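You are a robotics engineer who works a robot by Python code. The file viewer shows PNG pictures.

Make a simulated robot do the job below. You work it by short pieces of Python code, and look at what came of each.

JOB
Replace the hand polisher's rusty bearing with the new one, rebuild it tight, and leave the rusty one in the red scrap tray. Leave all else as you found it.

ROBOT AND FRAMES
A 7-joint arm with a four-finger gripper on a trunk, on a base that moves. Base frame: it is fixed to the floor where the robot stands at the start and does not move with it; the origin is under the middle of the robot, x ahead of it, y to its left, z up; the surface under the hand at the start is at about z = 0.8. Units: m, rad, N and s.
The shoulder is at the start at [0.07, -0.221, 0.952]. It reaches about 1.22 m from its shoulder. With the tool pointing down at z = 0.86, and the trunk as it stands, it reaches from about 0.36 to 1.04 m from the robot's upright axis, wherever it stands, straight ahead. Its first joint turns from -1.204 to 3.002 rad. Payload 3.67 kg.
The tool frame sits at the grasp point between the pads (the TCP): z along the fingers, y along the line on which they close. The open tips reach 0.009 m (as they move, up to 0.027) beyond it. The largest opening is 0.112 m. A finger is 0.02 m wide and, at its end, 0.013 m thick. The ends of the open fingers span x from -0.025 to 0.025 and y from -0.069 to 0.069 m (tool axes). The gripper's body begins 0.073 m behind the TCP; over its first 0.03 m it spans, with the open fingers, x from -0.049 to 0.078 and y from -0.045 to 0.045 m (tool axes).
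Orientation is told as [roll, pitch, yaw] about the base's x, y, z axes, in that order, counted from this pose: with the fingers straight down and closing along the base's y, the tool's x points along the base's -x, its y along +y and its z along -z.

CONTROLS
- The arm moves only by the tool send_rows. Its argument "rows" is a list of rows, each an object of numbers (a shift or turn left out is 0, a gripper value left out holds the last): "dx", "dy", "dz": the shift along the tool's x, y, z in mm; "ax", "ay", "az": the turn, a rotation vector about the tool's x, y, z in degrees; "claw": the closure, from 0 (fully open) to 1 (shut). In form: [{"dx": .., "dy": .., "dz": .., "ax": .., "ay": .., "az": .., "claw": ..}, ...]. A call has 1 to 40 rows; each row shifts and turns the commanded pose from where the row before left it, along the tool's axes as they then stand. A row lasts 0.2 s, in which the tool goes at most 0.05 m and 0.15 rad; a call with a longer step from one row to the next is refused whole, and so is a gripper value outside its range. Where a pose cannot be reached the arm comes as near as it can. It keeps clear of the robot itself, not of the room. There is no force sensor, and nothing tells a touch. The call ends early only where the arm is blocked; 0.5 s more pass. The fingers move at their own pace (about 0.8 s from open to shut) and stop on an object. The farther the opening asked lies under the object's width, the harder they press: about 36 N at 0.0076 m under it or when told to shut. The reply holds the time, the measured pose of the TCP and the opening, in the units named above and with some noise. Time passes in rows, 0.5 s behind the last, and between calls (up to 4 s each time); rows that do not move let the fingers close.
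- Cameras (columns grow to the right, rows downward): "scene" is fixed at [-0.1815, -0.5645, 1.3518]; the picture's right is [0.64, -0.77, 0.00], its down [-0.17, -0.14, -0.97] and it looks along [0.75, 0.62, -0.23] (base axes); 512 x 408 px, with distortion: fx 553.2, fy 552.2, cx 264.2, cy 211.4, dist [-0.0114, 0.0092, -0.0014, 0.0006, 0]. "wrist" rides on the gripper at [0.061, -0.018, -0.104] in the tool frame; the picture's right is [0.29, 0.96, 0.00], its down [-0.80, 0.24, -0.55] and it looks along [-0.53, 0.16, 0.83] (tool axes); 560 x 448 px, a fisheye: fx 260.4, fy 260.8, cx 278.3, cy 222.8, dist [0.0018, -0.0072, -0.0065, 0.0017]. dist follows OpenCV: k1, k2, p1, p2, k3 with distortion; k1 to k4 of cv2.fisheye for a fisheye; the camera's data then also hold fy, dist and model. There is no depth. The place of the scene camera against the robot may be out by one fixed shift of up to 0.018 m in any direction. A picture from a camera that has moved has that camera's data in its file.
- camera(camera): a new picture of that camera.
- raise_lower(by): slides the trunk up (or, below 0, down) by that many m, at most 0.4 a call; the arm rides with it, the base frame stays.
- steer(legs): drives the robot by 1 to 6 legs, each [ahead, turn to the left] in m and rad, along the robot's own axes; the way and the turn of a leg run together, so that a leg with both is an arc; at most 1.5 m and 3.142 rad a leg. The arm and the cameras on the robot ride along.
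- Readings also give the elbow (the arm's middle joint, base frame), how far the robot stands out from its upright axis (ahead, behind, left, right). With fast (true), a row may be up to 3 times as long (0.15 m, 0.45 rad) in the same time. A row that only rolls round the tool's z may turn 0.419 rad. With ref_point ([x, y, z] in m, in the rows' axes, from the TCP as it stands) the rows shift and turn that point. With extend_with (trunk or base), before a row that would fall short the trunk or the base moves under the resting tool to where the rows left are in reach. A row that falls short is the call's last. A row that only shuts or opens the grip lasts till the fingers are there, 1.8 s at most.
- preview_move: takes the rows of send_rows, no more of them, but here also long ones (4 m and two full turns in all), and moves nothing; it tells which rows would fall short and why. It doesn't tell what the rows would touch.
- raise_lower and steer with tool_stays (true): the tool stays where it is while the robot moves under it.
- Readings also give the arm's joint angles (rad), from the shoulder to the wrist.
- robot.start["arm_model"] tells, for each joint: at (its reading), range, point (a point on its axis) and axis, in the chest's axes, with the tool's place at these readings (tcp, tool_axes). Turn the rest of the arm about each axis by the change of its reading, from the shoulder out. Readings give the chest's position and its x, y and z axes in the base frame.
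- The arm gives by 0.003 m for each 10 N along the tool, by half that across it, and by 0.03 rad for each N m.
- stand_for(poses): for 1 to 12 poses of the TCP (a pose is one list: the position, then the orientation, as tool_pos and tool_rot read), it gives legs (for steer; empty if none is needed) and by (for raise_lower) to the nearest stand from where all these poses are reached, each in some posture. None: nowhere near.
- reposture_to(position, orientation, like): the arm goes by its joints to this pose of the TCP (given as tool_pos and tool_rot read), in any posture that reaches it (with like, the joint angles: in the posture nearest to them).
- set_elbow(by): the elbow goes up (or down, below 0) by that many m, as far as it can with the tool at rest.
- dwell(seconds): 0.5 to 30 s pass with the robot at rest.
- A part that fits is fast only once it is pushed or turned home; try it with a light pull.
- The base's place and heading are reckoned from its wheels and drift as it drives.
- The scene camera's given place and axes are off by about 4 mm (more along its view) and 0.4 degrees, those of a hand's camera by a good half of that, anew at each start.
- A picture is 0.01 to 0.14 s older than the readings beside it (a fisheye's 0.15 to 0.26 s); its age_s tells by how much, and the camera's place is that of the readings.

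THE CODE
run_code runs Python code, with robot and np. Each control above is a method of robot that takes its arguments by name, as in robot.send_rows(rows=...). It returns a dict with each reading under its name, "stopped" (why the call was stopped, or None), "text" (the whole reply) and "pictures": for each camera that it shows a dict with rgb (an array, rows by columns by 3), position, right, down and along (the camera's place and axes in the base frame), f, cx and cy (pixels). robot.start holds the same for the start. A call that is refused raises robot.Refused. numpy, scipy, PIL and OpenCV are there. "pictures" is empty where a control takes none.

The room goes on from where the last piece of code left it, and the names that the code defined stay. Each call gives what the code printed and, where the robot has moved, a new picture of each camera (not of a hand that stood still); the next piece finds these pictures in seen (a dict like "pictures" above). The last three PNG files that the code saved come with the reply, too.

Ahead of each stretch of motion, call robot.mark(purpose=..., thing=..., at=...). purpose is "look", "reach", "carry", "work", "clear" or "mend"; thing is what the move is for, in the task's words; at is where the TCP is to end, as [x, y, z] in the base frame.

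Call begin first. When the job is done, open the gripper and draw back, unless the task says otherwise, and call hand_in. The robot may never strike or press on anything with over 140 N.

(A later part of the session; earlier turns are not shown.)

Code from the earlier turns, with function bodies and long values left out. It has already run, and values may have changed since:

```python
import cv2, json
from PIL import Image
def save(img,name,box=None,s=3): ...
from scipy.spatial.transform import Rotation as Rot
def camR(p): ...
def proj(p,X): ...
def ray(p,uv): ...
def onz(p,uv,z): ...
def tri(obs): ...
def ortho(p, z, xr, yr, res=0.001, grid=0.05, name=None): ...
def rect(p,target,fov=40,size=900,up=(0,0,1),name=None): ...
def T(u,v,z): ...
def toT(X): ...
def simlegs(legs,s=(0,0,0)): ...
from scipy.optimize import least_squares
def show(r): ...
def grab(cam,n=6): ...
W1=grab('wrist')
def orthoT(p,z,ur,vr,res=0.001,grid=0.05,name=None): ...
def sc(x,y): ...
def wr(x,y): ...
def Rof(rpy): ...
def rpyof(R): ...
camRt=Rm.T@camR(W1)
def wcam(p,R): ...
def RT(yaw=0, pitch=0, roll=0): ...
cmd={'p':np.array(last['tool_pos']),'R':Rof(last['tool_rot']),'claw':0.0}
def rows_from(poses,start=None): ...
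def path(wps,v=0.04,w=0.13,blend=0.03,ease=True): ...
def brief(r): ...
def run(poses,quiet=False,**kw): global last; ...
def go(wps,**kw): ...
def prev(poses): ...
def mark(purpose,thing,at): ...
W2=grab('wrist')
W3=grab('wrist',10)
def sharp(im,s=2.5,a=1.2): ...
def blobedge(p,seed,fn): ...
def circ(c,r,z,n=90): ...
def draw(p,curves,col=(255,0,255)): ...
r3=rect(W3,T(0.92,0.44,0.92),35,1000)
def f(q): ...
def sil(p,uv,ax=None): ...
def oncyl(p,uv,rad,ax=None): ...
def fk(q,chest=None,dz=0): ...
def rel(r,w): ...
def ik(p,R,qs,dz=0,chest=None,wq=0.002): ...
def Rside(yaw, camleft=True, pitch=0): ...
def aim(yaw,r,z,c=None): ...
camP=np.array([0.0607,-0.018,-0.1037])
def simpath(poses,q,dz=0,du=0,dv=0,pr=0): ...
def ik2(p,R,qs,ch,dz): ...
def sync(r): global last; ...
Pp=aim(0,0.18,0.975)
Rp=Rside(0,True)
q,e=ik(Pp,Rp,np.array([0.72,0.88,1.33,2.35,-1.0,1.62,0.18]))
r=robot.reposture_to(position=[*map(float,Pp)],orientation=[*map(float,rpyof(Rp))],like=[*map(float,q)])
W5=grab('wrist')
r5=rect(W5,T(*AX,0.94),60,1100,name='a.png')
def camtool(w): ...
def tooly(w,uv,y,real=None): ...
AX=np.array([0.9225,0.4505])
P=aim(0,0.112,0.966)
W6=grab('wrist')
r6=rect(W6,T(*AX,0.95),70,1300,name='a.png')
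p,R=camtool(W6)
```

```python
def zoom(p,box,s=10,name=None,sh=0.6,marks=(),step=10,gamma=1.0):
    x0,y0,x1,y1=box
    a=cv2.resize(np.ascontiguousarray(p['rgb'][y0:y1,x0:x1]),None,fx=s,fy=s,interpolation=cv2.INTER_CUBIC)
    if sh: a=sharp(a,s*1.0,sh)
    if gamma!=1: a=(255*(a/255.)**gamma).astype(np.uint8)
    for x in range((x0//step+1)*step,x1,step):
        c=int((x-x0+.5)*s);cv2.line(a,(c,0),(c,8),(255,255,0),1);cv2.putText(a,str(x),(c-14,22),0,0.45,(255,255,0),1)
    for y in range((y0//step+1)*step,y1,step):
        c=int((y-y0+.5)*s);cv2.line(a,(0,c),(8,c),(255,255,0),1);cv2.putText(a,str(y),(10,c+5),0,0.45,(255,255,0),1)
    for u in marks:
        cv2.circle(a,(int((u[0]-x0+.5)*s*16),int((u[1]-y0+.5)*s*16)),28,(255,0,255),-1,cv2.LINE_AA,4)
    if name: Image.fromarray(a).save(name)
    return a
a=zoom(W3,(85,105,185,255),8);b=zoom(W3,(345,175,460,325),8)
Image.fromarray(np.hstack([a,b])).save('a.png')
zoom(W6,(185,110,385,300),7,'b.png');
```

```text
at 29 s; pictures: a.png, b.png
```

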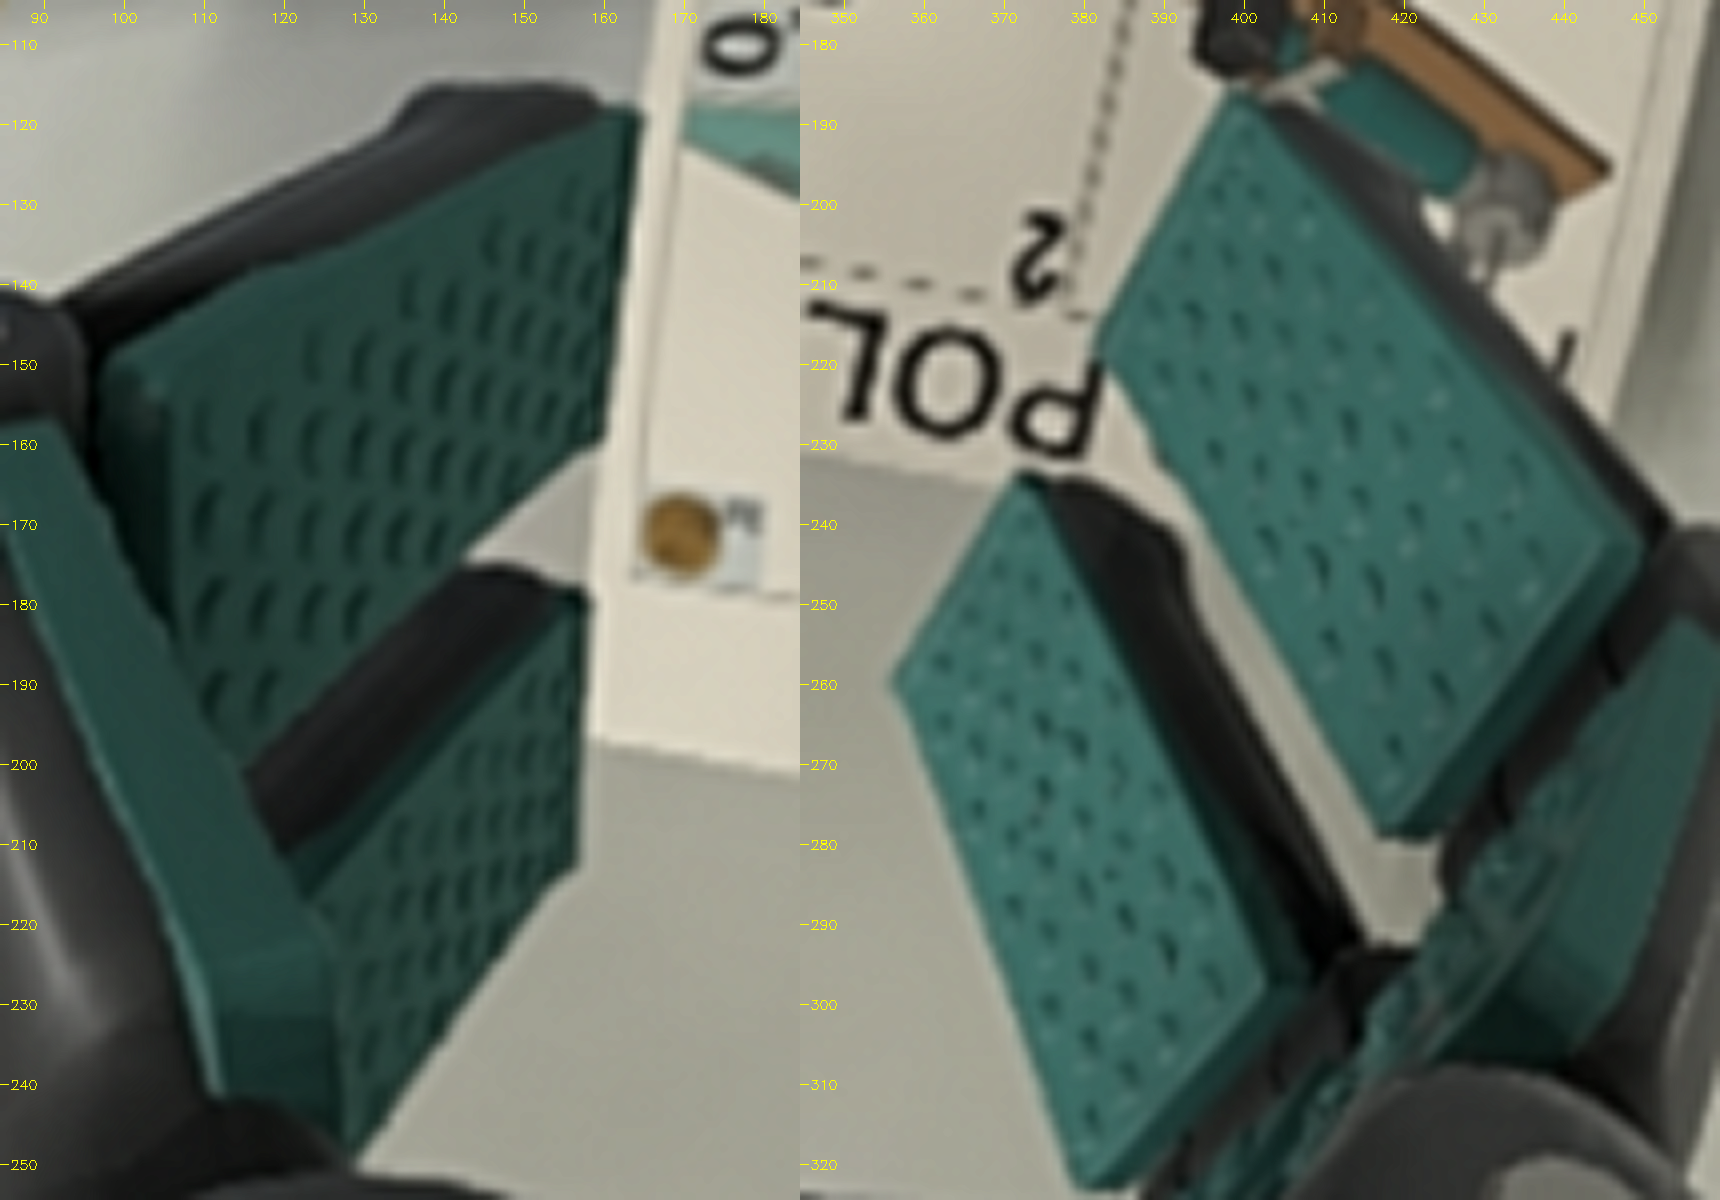

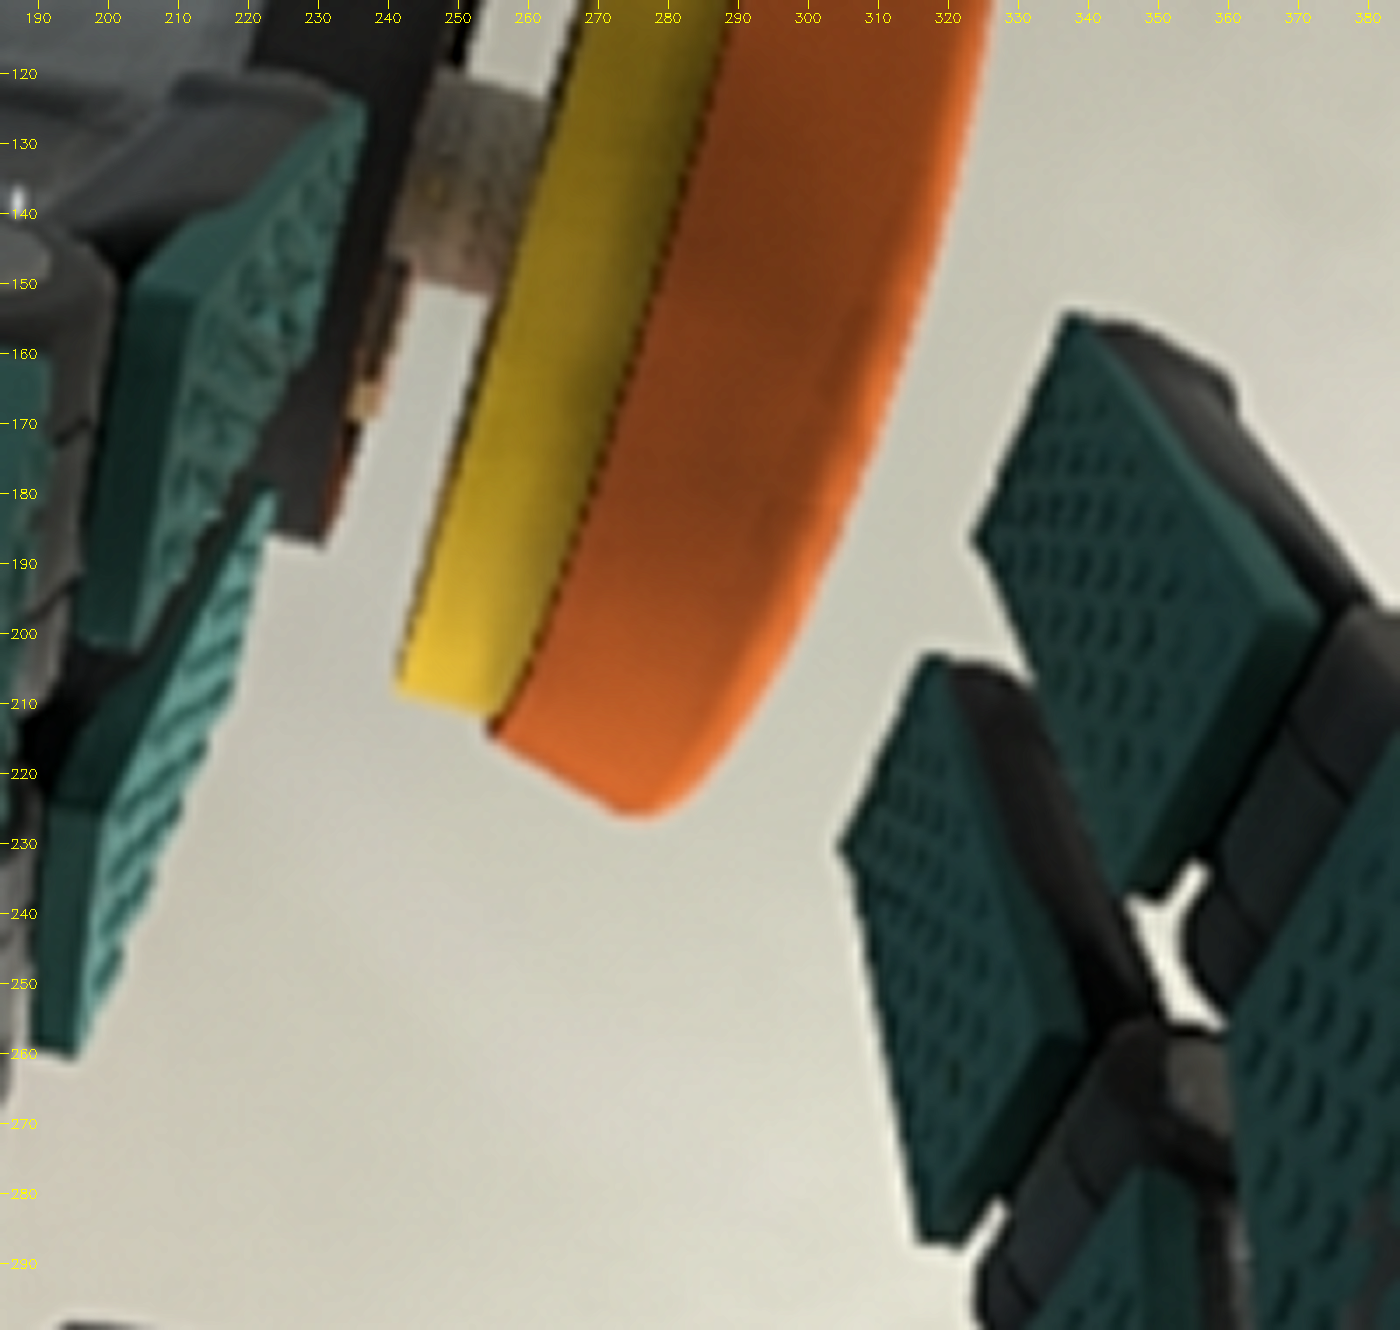

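```python
def za(x,y): return (85+x/8-.5,105+y/8-.5)
def zb(x,y): return (345+(x-800)/8-.5,175+y/8-.5)
def zc(x,y): return (185+x/7-.5,110+y/7-.5)
# (state, side, xindex 0..3 from +x, 0 tip/1 heel, pixel)
FO=[(0,-1,0,0,za(642,112)),(0,-1,1,0,za(606,442)),(0,-1,2,0,za(593,598)),(0,-1,3,0,za(579,868)),
    (0,1,0,0,zb(1229,92)),(0,1,1,0,zb(1095,347)),(0,1,2,0,zb(1015,472)),(0,1,3,0,zb(887,683)),
    (0,-1,0,1,za(167,398)),(0,1,0,1,zb(1605,540)),(0,1,1,1,zb(1381,833)),(0,1,2,1,zb(1266,985)),(0,1,3,1,zb(1074,1188)),
    (1,-1,0,0,zc(366,101)),(1,-1,2,0,zc(278,490)),(1,1,0,0,zc(1066,312)),(1,1,1,0,zc(970,539)),(1,1,2,0,zc(924,655)),(1,1,3,0,zc(835,847)),
    (1,-1,0,1,zc(194,298)),(1,-1,1,1,zc(136,650)),(1,-1,2,1,zc(104,812)),(1,-1,3,1,zc(78,1061)),(1,1,0,1,zc(1268,622)),(1,1,1,1,zc(1126,897)),(1,1,2,1,zc(1047,1036)),(1,1,3,1,zc(917,1243))]
OP=[0.1121,0.0514]
def tcam(dp,dr):
    q=dict(W1);q['position']=camP+dp;M=Rot.from_rotvec(dr).as_matrix()@camRt;q['right'],q['down'],q['along']=M.T;return q
def fres(x):
    c=tcam(x[:3],x[3:6]);xo,xi,z0,z1,L,dy,xo2,xi2=x[6:14];o=[]
    for s_,sd,k,h,uv in FO:
        xs=[xo,xi,-xi,-xo] if h==0 else [xo2,xi2,-xi2,-xo2]
        o+=list(proj(c,[xs[k],sd*(OP[s_]/2+dy),[z0,z1][s_]-h*L])-uv)
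    return np.r_[o,x[:3]/0.003*0.5,x[3:6]/0.005*0.5,(z0-0.009)/0.001*0.5,dy/0.001*0.5]
s=least_squares(fres,[0,0,0,0,0,0,0.025,0.005,0.009,0.025,0.045,0,0.025,0.005]);print(s.x*1000);print(np.round(s.fun,1))
```

```text
[-4.9485  2.3737  0.2198 -4.7358 15.9375 -1.8571 25.6345  5.4834  8.9756 27.1626 47.7496  2.357  24.831   5.5154]
[ 0.2 -0.3 -0.4 -1.1 -0.6 -0.3 -0.8 -0.6 -0.3 -1.2 -0.6 -0.8  0.4 -0.3  0.7  0.   1.2 -0.5 -1.1  0.4 -0.   1.1 -0.1  0.4  0.7  1.8 -2.4 -0.  -2.4
 -1.5  1.2  0.1  1.5  0.2  1.2  0.1  2.1  0.4  1.3  2.   0.5  0.2  1.3  0.9  0.2  0.6 -1.2 -2.  -1.7 -0.5 -1.2 -0.2  0.5  0.4 -0.8  0.4  0.  -0.5
  1.6 -0.2 -0.   1.2]
at 29 s; pictures: none, as the robot has not moved
```

```python
def fres(x):
    c=tcam(x[:3],x[3:6]);xo,xi,z0,z1,L,dy,xo2,xi2,dyh=x[6:15];o=[]
    for s_,sd,k,h,uv in FO:
        xs=[xo,xi,-xi,-xo] if h==0 else [xo2,xi2,-xi2,-xo2]
        o+=list(proj(c,[xs[k],sd*(OP[s_]/2+dy+h*dyh),[z0,z1][s_]-h*L])-uv)
    return np.r_[o,x[:3]/0.003*0.5,x[3:6]/0.005*0.5,(z0-0.009)/0.001*0.5,dy/0.001*0.5]
s=least_squares(fres,[0,0,0,0,0,0,0.025,0.005,0.009,0.025,0.045,0,0.025,0.005,0]);print(s.x*1000);print(np.round(s.fun,1))
fcal=s.x.copy()
obs=[(r5,(320,523),1,0),(r5,(734,525),-1,0),(r6,(384,650),1,0),(r6,(913,650),-1,0),(r5,(372,600),1,1),(r5,(682,600),-1,1),(r6,(451,740),1,1),(r6,(848,725),-1,1),(r5,(291,410),1,2),(r5,(761,411),-1,2),(r6,(349,520),1,2),(r6,(948,520),-1,2)]
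def silr(p,uv,ax):
    o=toT(p['position']);r=toT(ray(p,uv));d=r[:2]/np.linalg.norm(r[:2]);e=o[:2]-ax;return d[0]*e[1]-d[1]*e[0]
s=least_squares(lambda x:[(silr(p,uv,x[:2])-sg*x[2+k])*1000 for p,uv,sg,k in obs],[*AX,0.06,0.046,0.07]);print(s.x,s.fun)
for nm,uv,rad in [('padtop',(650,446),0.066),('padbot',(650,580),0.0645),('platebot',(650,657),0.0615),('ringtop',(600,715),0.0465),('ringbot',(600,811),0.0465)]: print(nm,oncyl(r6,uv,rad,s.x[:2]))
```

```text
[-3.8577  2.2891  4.5947 -6.8597 -7.1753 -3.5458 25.074   5.3392  8.4895 25.5779 44.206   0.3872 24.7662  5.5209  1.9849]
[ 0.4  0.3  0.1 -0.2  0.   0.4  0.1 -0.1  0.2 -0.3 -0.7 -0.1  0.1  0.2  0.   0.2 -0.3 -1.  -0.4  0.7  0.1  0.6 -0.2 -0.6  0.4  0.2  0.   0.5 -0.3
 -0.6  0.3 -0.2  0.3  0.2 -0.2  0.1  0.5  0.3  0.1  1.5 -0.5 -0.1  0.4  0.6 -0.4 -0.1  0.5 -1.5 -0.6 -0.3 -0.5 -0.1  0.9 -0.1 -0.6  0.4  0.8 -0.7
 -0.7 -0.4 -0.3  0.2]
[0.9241 0.4502 0.0617 0.047  0.0692] [-0.2337 -0.125   0.2017  0.093  -0.1235  0.0984  0.0396 -0.1822 -0.1564  0.1085  0.2721  0.0072]
padtop [0.8605 0.4679 0.9842]
padbot [0.862  0.4675 0.9612]
platebot [0.8649 0.4667 0.9479]
ringtop [0.8829 0.4717 0.9368]
ringbot [0.8829 0.4716 0.9183]
at 29 s; pictures: none, as the robot has not moved
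```

```python
CAL={'dp':fcal[:3].copy(),'dr':fcal[3:6].copy()}
def fix(w,cal=None):
    cal=cal or CAL
    raw=w.get('raw',w);p,R=camtool(raw);q=dict(raw);q['raw']=raw;q['tp']=p;q['tR']=R
    q['position']=p+R@(camP+cal['dp']);M=R@Rot.from_rotvec(cal['dr']).as_matrix()@camRt;q['right'],q['down'],q['along']=M.T
    return q
def native(rv,w,uv): return proj(w,rv['position']+ray(rv,uv))
obsn=[(W5 if p is r5 else W6,native(p,W5 if p is r5 else W6,uv),sg,k) for p,uv,sg,k in obs]
s=least_squares(lambda x:[(silr(fix(p),uv,x[:2])-sg*x[2+k])*1000 for p,uv,sg,k in obsn],[*AX,0.06,0.046,0.07]);print(s.x,s.fun)
AX=s.x[:2].copy()
for nm,uv,rad in [('padtop',(650,446),0.066),('padbot',(650,580),0.0645),('platebot',(650,657),0.0615),('ringtop',(600,715),0.0465),('ringbot',(600,811),0.0465)]: print(nm,oncyl(fix(W6),native(r6,W6,uv),rad))
for nm,uv,rad in [('padtop',(527,380),0.066),('padbot',(527,480),0.0645),('platebot',(527,529),0.061),('ringtop',(527,576),0.046),('ringbot',(527,645),0.046)]: print(nm,oncyl(fix(W5),native(r5,W5,uv),rad))
print(toT(fix(W6)['tp']))
```

```text
[0.9314 0.4438 0.0625 0.0475 0.0701] [-0.4644 -0.0953  0.4217  0.0526 -0.3711  0.0454  0.1932 -0.2233 -0.3369  0.2321  0.5555 -0.0135]
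padtop [0.868  0.4621 0.9886]
padbot [0.8694 0.4616 0.9651]
platebot [0.8723 0.4608 0.9515]
ringtop [0.8904 0.4658 0.9403]
ringbot [0.8904 0.4657 0.9214]
padtop [0.8666 0.4565 0.9881]
padbot [0.8681 0.4562 0.9645]
platebot [0.8716 0.4555 0.9526]
ringtop [0.8863 0.4526 0.9399]
ringbot [0.8863 0.4526 0.9218]
[0.8108 0.4503 0.9649]
at 29 s; pictures: none, as the robot has not moved
```

```python
def look(n=4):
    return fix(grab('wrist',n))
def defl(w):
    d=toT(w['tp']-cmd['p'])*1000;a=toT(np.degrees(Rot.from_matrix(w['tR']@cmd['R'].T).as_rotvec()))
    print('defl mm',np.round(d,2),'deg',np.round(a,2));return d,a
P=aim(0,0.078,0.9705);mark('reach','polishing pad and backing plate',P)
go([(aim(0,0.104,0.9705),Rp),(P,Rp)],v=0.015)
W7=look();defl(W7);r7=rect(W7,T(*AX,0.96),80,1300)
Image.fromarray(draw(r7,[circ(AX,0.0475,0.940),circ(AX,0.0625,0.952),circ(AX,0.07,0.986)])).save('a.png')
```

```text
t 30.4 stop None T [0.8534 0.4424 0.9699] ypr [-90.1  -0.   90.1] err mm [-0.1 -1.5 -0.6] deg [-0.  -0.1 -0.1] open 0.0517 q [0.85, 0.845, 1.375, 2.244, -0.859, 1.553, 0.22] trunk [-0.8, 0.04]
defl mm [ 0.27 -0.09  0.29] deg [-0.22  0.08  0.08]
at 30 s; pictures: scene, wrist, a.png
```

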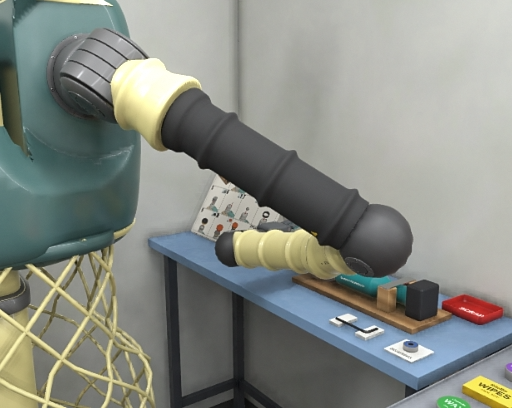

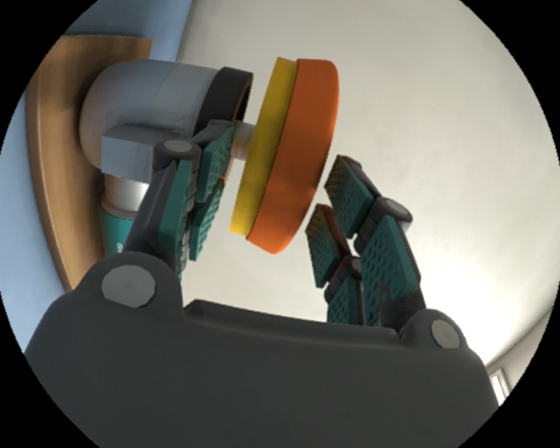

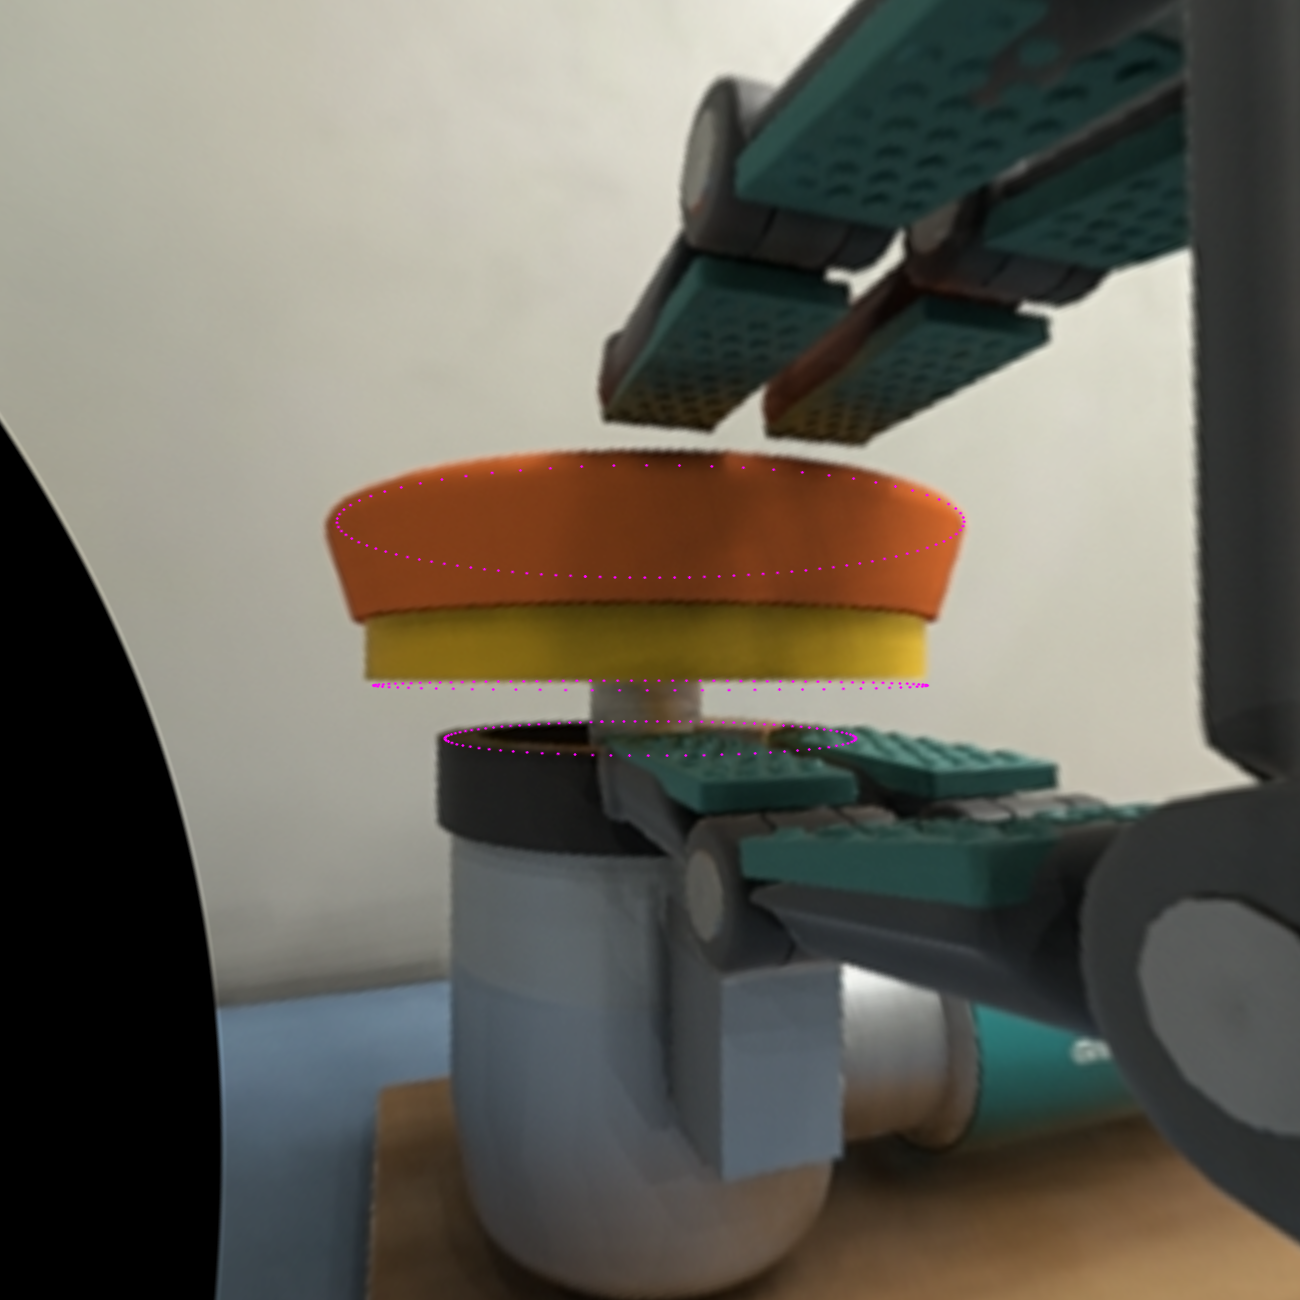

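```python
obsn+=[(W7,native(r7,W7,uv),sg,k) for uv,sg,k in [((365,670),1,0),((926,670),-1,0),((438,760),1,1),((327,525),1,2),((964,525),-1,2)]]
s=least_squares(lambda x:[(silr(fix(p),uv,x[:2])-sg*x[2+k])*1000 for p,uv,sg,k in obsn],[*AX,0.06,0.046,0.07]);print(s.x,np.round(s.fun,1))
for nm,uv,rad in [('padtop',(650,450),0.066),('padbot',(650,602),0.0645),('platebot',(500,681),0.0615)]: print(nm,oncyl(W7,native(r7,W7,uv),rad,s.x[:2]))
def hold(n=1,claw=None): return run([(cmd['p'],cmd['R'],cmd['claw'] if claw is None else claw)]*n)
def grip(c): return run([(cmd['p'],cmd['R'],c)])
mark('work','polishing pad and backing plate',cmd['p']+[0,0,0.004])
Pg=cmd['p'].copy()
grip(1.0)
W8=look();defl(W8)
go([(Pg+[0,0,0.004],Rp)],v=0.002)
W9=look();defl(W9)
a=rect(W8,T(*AX,0.96),60,800)['rgb'];b=rect(W9,T(*AX,0.96),60,800)['rgb']
Image.fromarray(np.hstack([a,b])).save('a.png')
```

```text
[0.9308 0.4443 0.0625 0.0476 0.0702] [-1.  -0.2 -0.1  0.1 -0.9 -0.1 -0.3 -0.2 -0.9  0.1  0.   0.   1.1  0.2  0.9  1.1  0.2]
padtop [0.8678 0.4642 0.9892]
padbot [0.8693 0.4637 0.9657]
platebot [0.8846 0.4849 0.9533]
t 35.5 stop None T [0.8516 0.444  0.9701] ypr [-90.   -0.1  90. ] err mm [-1.8  0.2 -0.4] deg [ 0.1 -0.   0. ] open 0.0349 q [0.85, 0.846, 1.375, 2.246, -0.859, 1.553, 0.22] trunk [-0.8, 0.04]
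defl mm [-1.33 -0.17 -0.84] deg [-0.05  0.27  0.14]
t 38.5 stop None T [0.8516 0.444  0.9702] ypr [-90.   -0.1  89.9] err mm [-1.8  0.2 -4.3] deg [0.1 0.1 0. ] open 0.0353 q [0.85, 0.846, 1.374, 2.248, -0.855, 1.553, 0.218] trunk [-0.8, 0.04]
defl mm [-1.01 -0.02 -5.26] deg [-0.04  0.3   0.08]
at 41 s; pictures: scene, wrist, a.png
```

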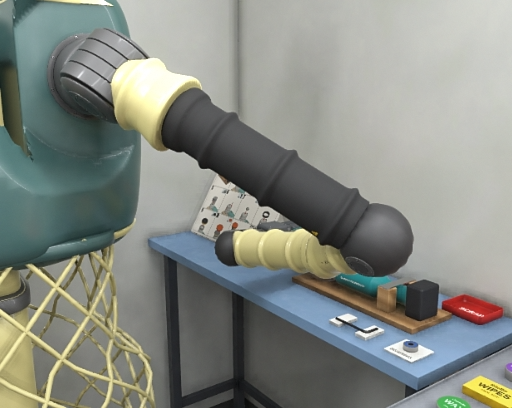

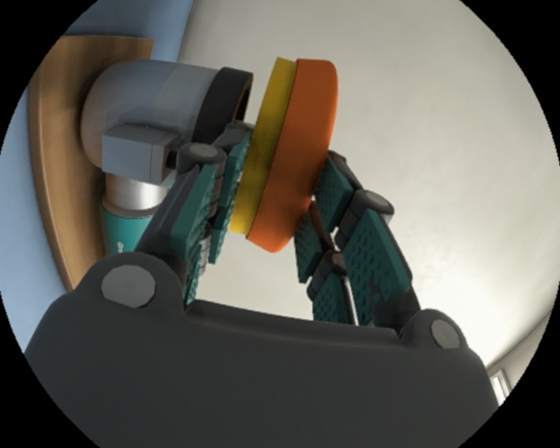

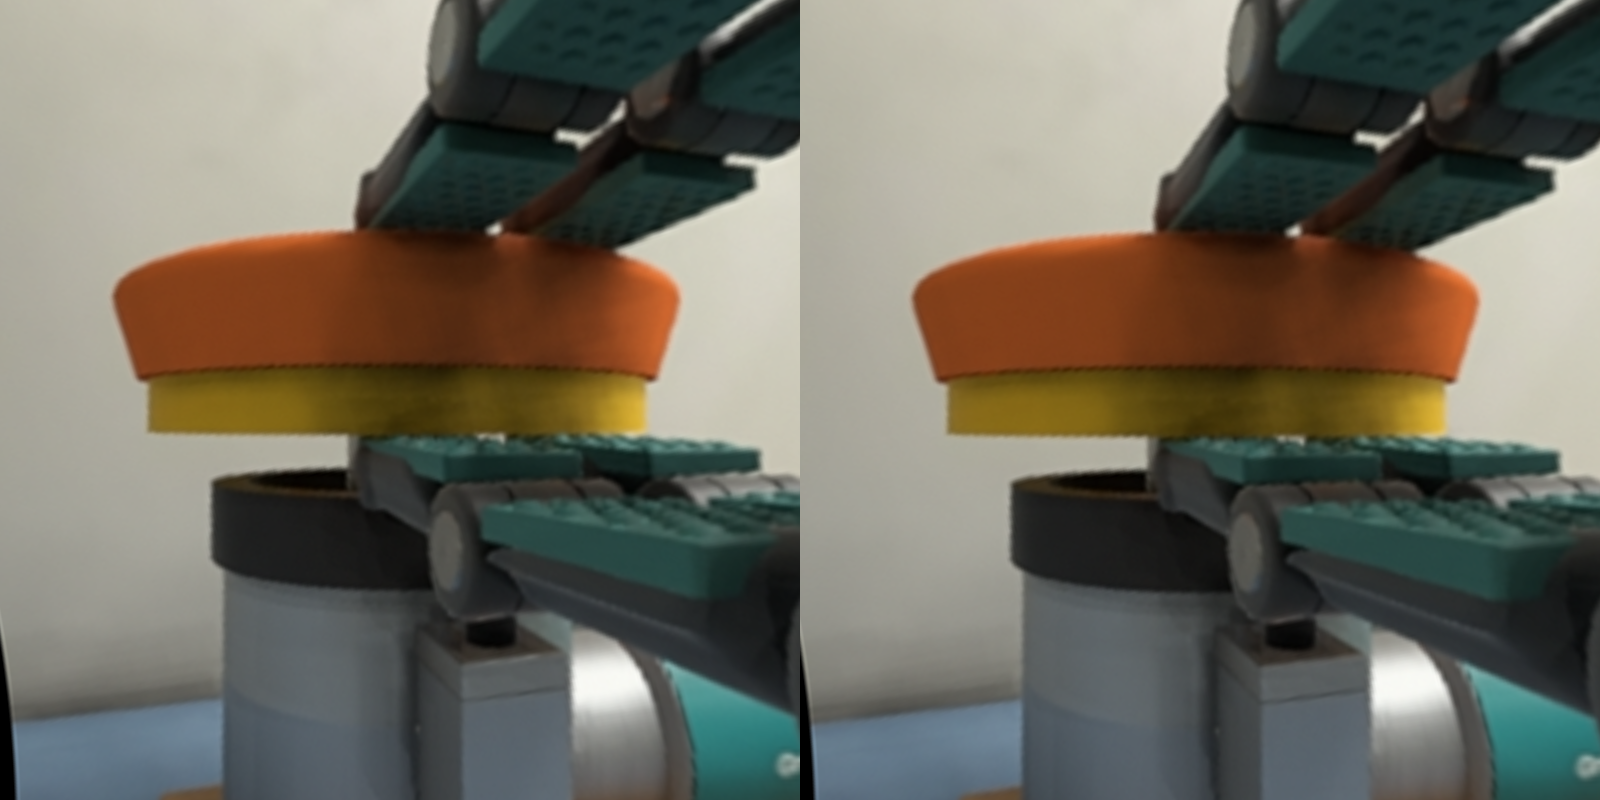

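```python
AX=np.array([0.9305,0.4445])
def arc(deg,dz=0,step=4,c=None,ease=True,claw=None):
    c=T(*(AX if c is None else c),0);n=max(1,int(np.ceil(abs(deg)/step)))
    wt=np.ones(n+(1 if ease and n>2 else 0))
    if ease and n>2: wt[0]=wt[-1]=0.5
    out=[]
    for s_ in np.cumsum(wt)/wt.sum():
        Q=Rot.from_rotvec([0,0,np.radians(deg*s_)]).as_matrix()
        out.append((c+Q@(cmd['p']-c)+[0,0,dz*s_],Q@cmd['R'],cmd['claw'] if claw is None else claw))
    return out
mark('work','backing plate',aim(10,0.079,0.970))
go([(Pg+T(-0.001,0,-0.0005),Rp)],v=0.004)
run(arc(10,step=2.5))
W10=look();defl(W10)
b=rect(W10,T(*AX,0.96),60,800)['rgb']
Image.fromarray(np.hstack([a,b])).save('a.png')
```

```text
t 41.9 stop None T [0.8516 0.444  0.9701] ypr [-89.9   0.1  89.8] err mm [-0.8  0.2  0.1] deg [-0.1  0.2  0.1] open 0.0353 q [0.852, 0.846, 1.374, 2.248, -0.855, 1.553, 0.22] trunk [-0.8, 0.04]
t 43.5 stop None T [0.8541 0.4331 0.9707] ypr [-80.2  -0.1  90. ] err mm [0.4 2.8 0.7] deg [ 0.1  0.1 -0.2] open 0.0353 q [0.902, 0.944, 1.319, 2.257, -0.915, 1.342, 0.312] trunk [-0.8, 0.04]
defl mm [0.64 2.54 0.03] deg [-0.02  0.15 -0.17]
at 46 s; pictures: scene, wrist, a.png
```

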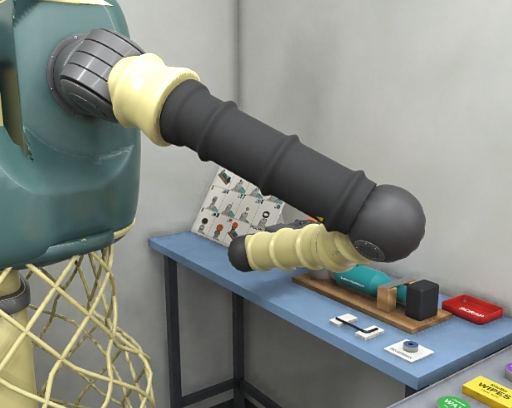

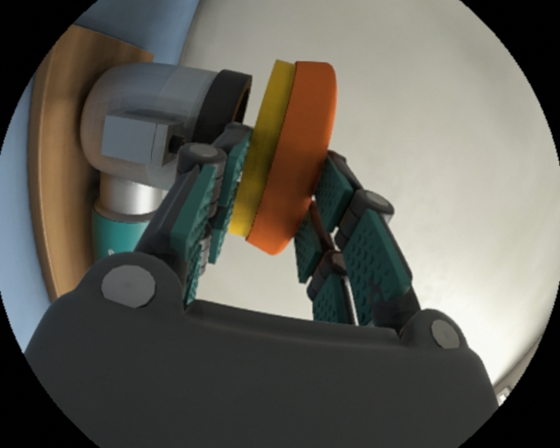

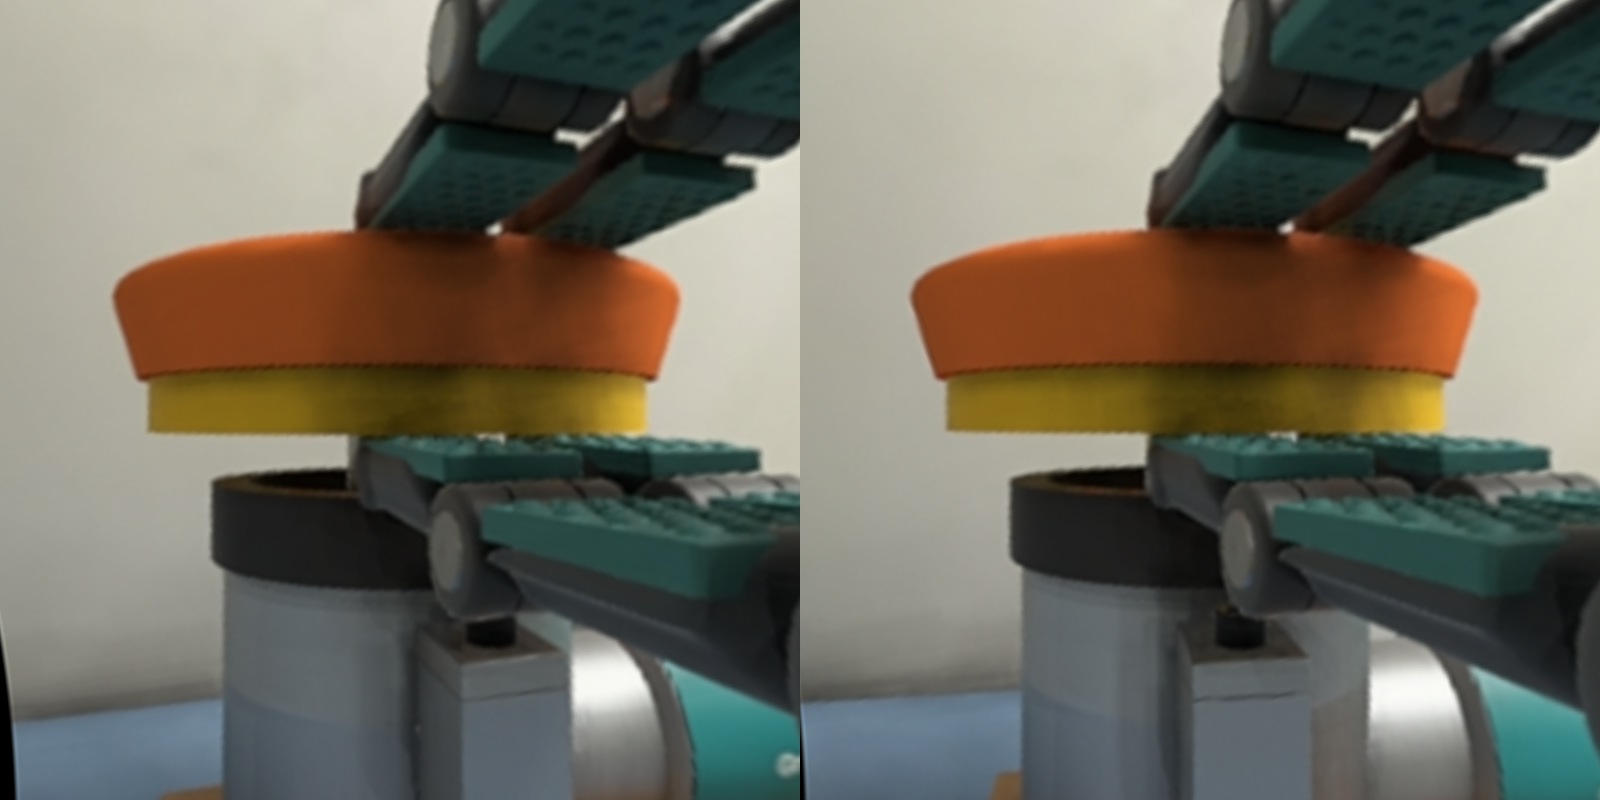

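```python
W10b=look(16)
def stretch(a,lo=1,hi=99):
    a=a.astype(float);l,h=np.percentile(a,[lo,hi]);return np.clip((a-l)/(h-l)*255,0,255).astype(np.uint8)
bx=(195,50,350,260)
Image.fromarray(np.hstack([zoom(W8,bx,5,gamma=0.7),zoom(W10b,bx,5,gamma=0.7)])).save('a.png')
def hp(w):
    g=w['rgb'][bx[1]:bx[3],bx[0]:bx[2]].astype(np.float32).mean(2);g=np.log(g+5);d=g-cv2.GaussianBlur(g,(0,0),2.5)
    return cv2.resize(np.clip(128+d*2500,0,255).astype(np.uint8),None,fx=5,fy=5,interpolation=cv2.INTER_CUBIC)
Image.fromarray(np.hstack([hp(W8),hp(W10b)])).save('b.png')
defl(W10b)
```

```text
defl mm [0.64 2.56 0.05] deg [ 0.    0.11 -0.15]
at 55 s; pictures: a.png, b.png
```

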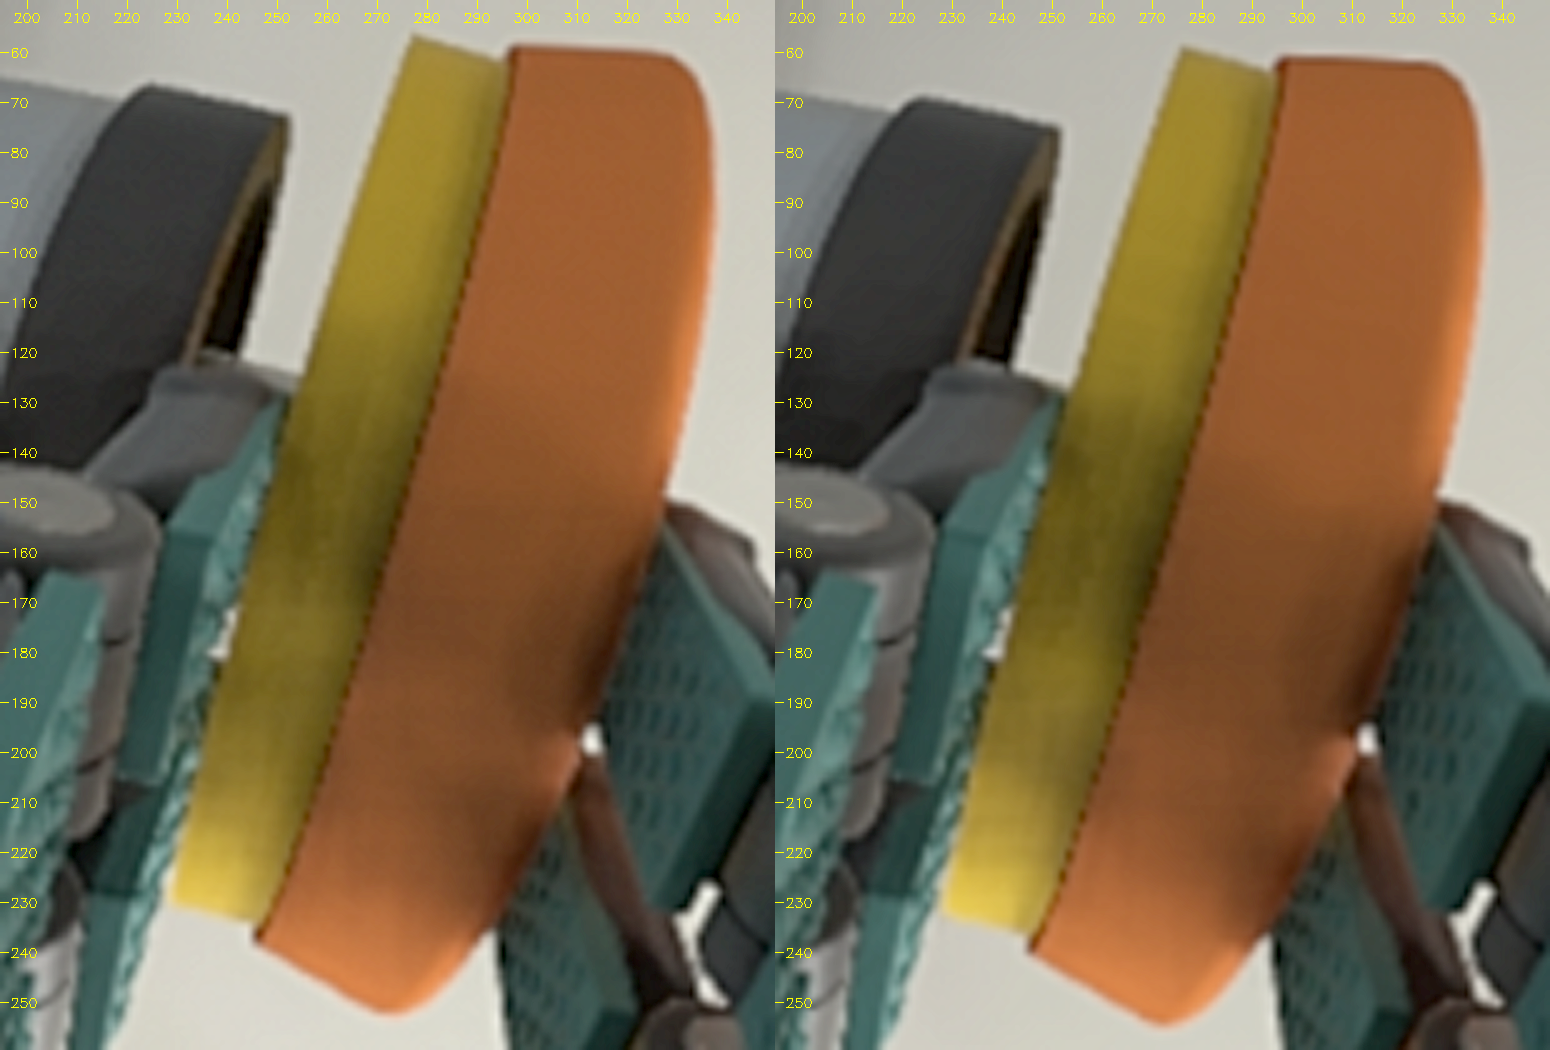

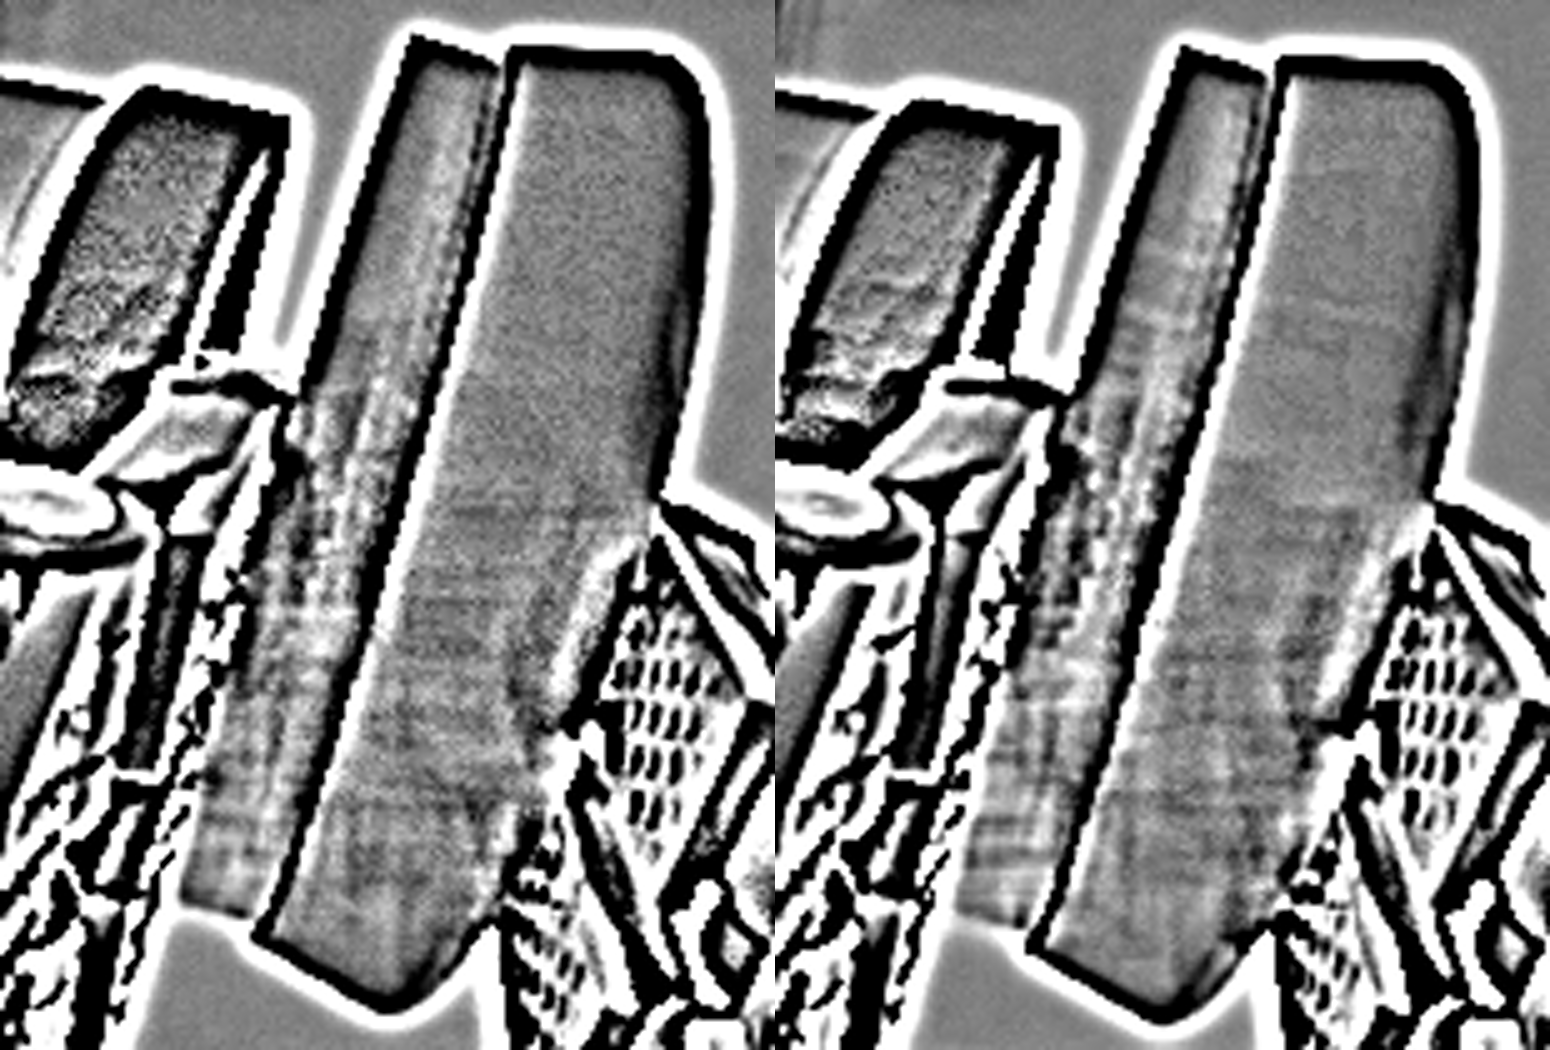

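```python
mark('work','backing plate',aim(30,0.079,0.970))
run(arc(10,step=3.4))
W11=look(1);defl(W11)
run(arc(10,step=3.4))
W12=look(2);defl(W12)
b=rect(W12,T(*AX,0.96),60,800)['rgb']
Image.fromarray(np.hstack([a,b])).save('a.png')
```

```text
t 56.7 stop None T [0.859  0.4197 0.9698] ypr [-69.5  -0.1  90.2] err mm [ 1.6  2.5 -0.2] deg [ 0.1 -0.2  0.5] open 0.0353 q [0.949, 1.042, 1.288, 2.239, -1.018, 1.098, 0.436] trunk [-0.8, 0.04]
defl mm [0.61 3.71 0.25] deg [-0.01  0.03  0.49]
t 58.6 stop None T [0.8626 0.4081 0.9693] ypr [-59.4  -0.2  90.1] err mm [-0.6  3.2 -0.7] deg [ 0.2 -0.   0.6] open 0.0353 q [1.005, 1.114, 1.26, 2.201, -1.171, 0.878, 0.611] trunk [-0.8, 0.04]
defl mm [1.01 3.15 0.19] deg [0.02 0.05 0.7 ]
at 60 s; pictures: scene, wrist, a.png
```

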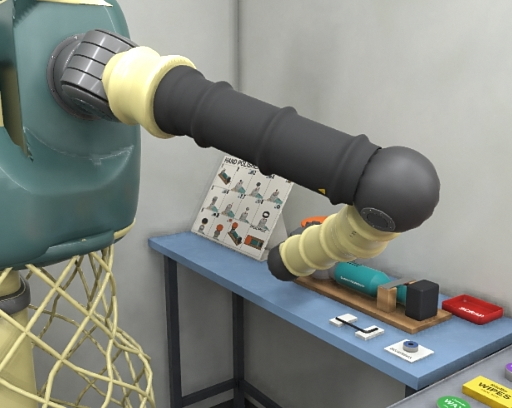

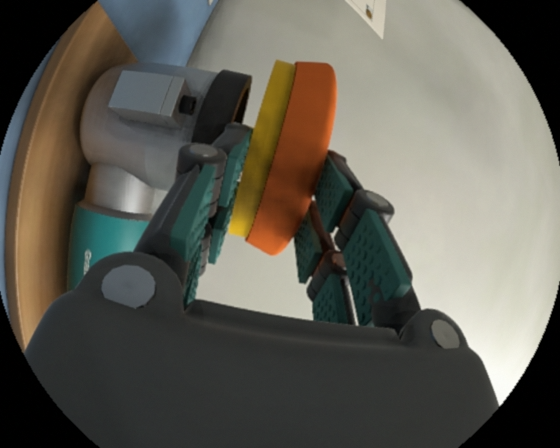

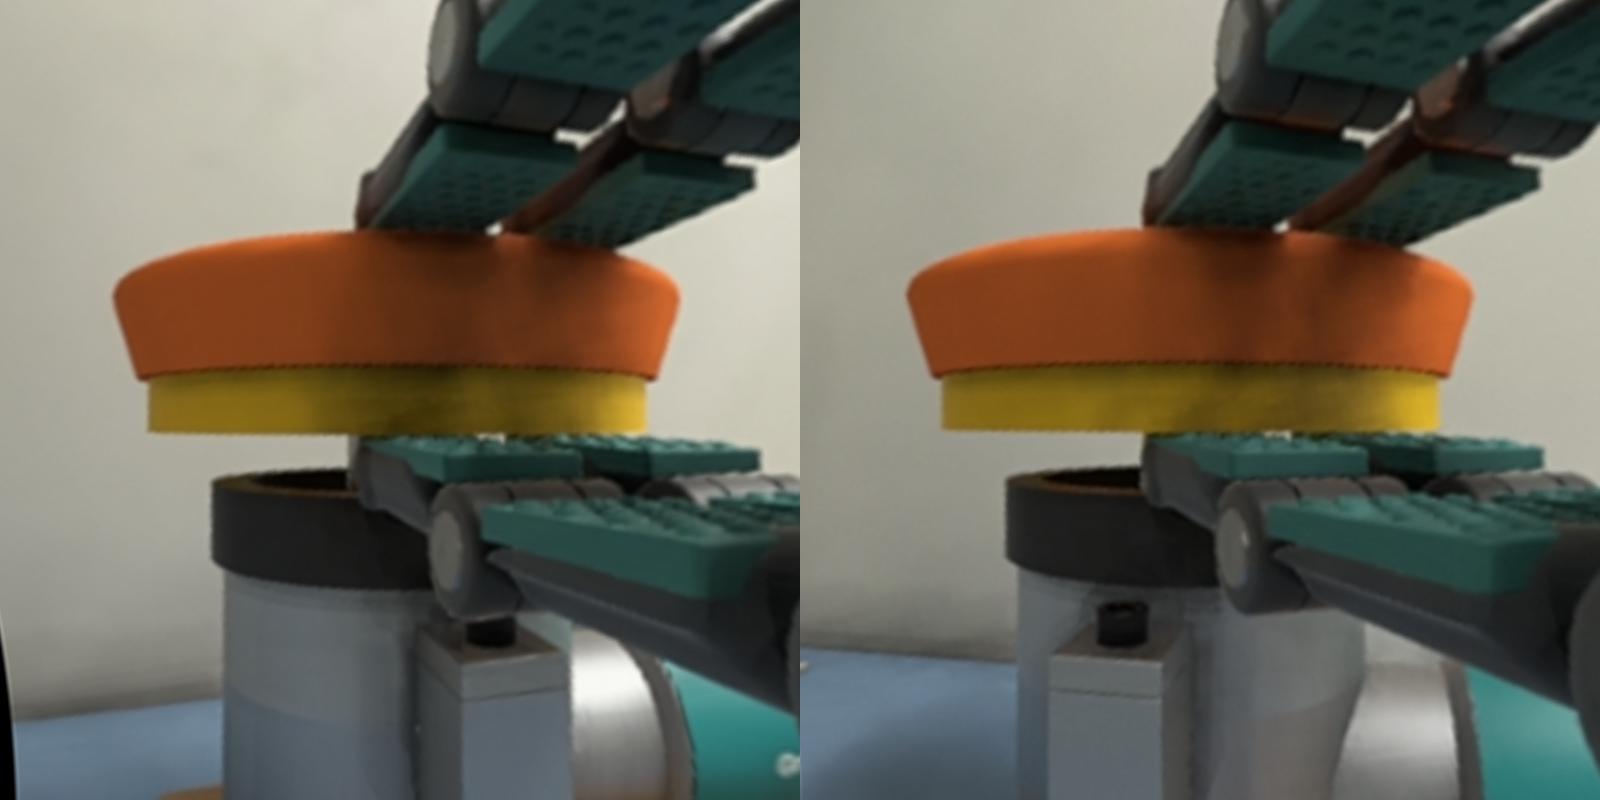

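```python
from scipy.ndimage import map_coordinates
def samp(w,X,ch=None):
    uv=proj(w,X);im=w['rgb'].astype(float)
    return np.stack([map_coordinates(im[...,k],[uv[...,1],uv[...,0]],order=3) for k in range(3)],-1)
def toolpts(w,x,y,z): return w['tp']+np.stack([x,y,z],-1)@w['tR'].T
def edges(w):
    ys=np.linspace(-0.060,0.025,851);out=[]
    for xs in (np.linspace(0.034,0.042,9),np.linspace(0.050,0.056,7)):
        Xg,Yg=np.meshgrid(xs,ys)
        g=samp(w,toolpts(w,Xg,Yg,np.full_like(Xg,0.075))).mean(1)
        out.append(g)
    return ys,out
import matplotlib;matplotlib.use('Agg');import matplotlib.pyplot as plt
fig,axx=plt.subplots(2,1,figsize=(16,10))
for nm,w in[('W7',W7),('W8',W8),('W9',W9),('W10',W10b),('W11',W11),('W12',W12)]:
    ys,(g1,g2)=edges(w);b=g1[:,2]
    def cross(lo,hi):
        m=(ys>lo)&(ys<hi);y=ys[m];v=b[m];h=(v[:5].mean()+v[-5:].mean())/2;i=np.where(np.diff(np.sign(v-h)))[0][0];return (y[i]+(h-v[i])/(v[i+1]-v[i])*(y[1]-y[0]))*1000
    a1,a2=cross(-0.032,-0.023),cross(-0.022,-0.013);print(nm,round(a1,2),round(a2,2),round(a2-a1,2))
    axx[0].plot(ys*1000,g1[:,2],label=nm);axx[1].plot(ys*1000,g2[:,2])
axx[0].legend();plt.savefig('a.png');plt.close()
```

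```text
Traceback (most recent call last):
  File "code33", line 14, in <module>
    import matplotlib;matplotlib.use('Agg');import matplotlib.pyplot as plt
    ^^^^^^^^^^^^^^^^^
ModuleNotFoundError: No module named 'matplotlib'
at 60 s; pictures: none, as the robot has not moved
```

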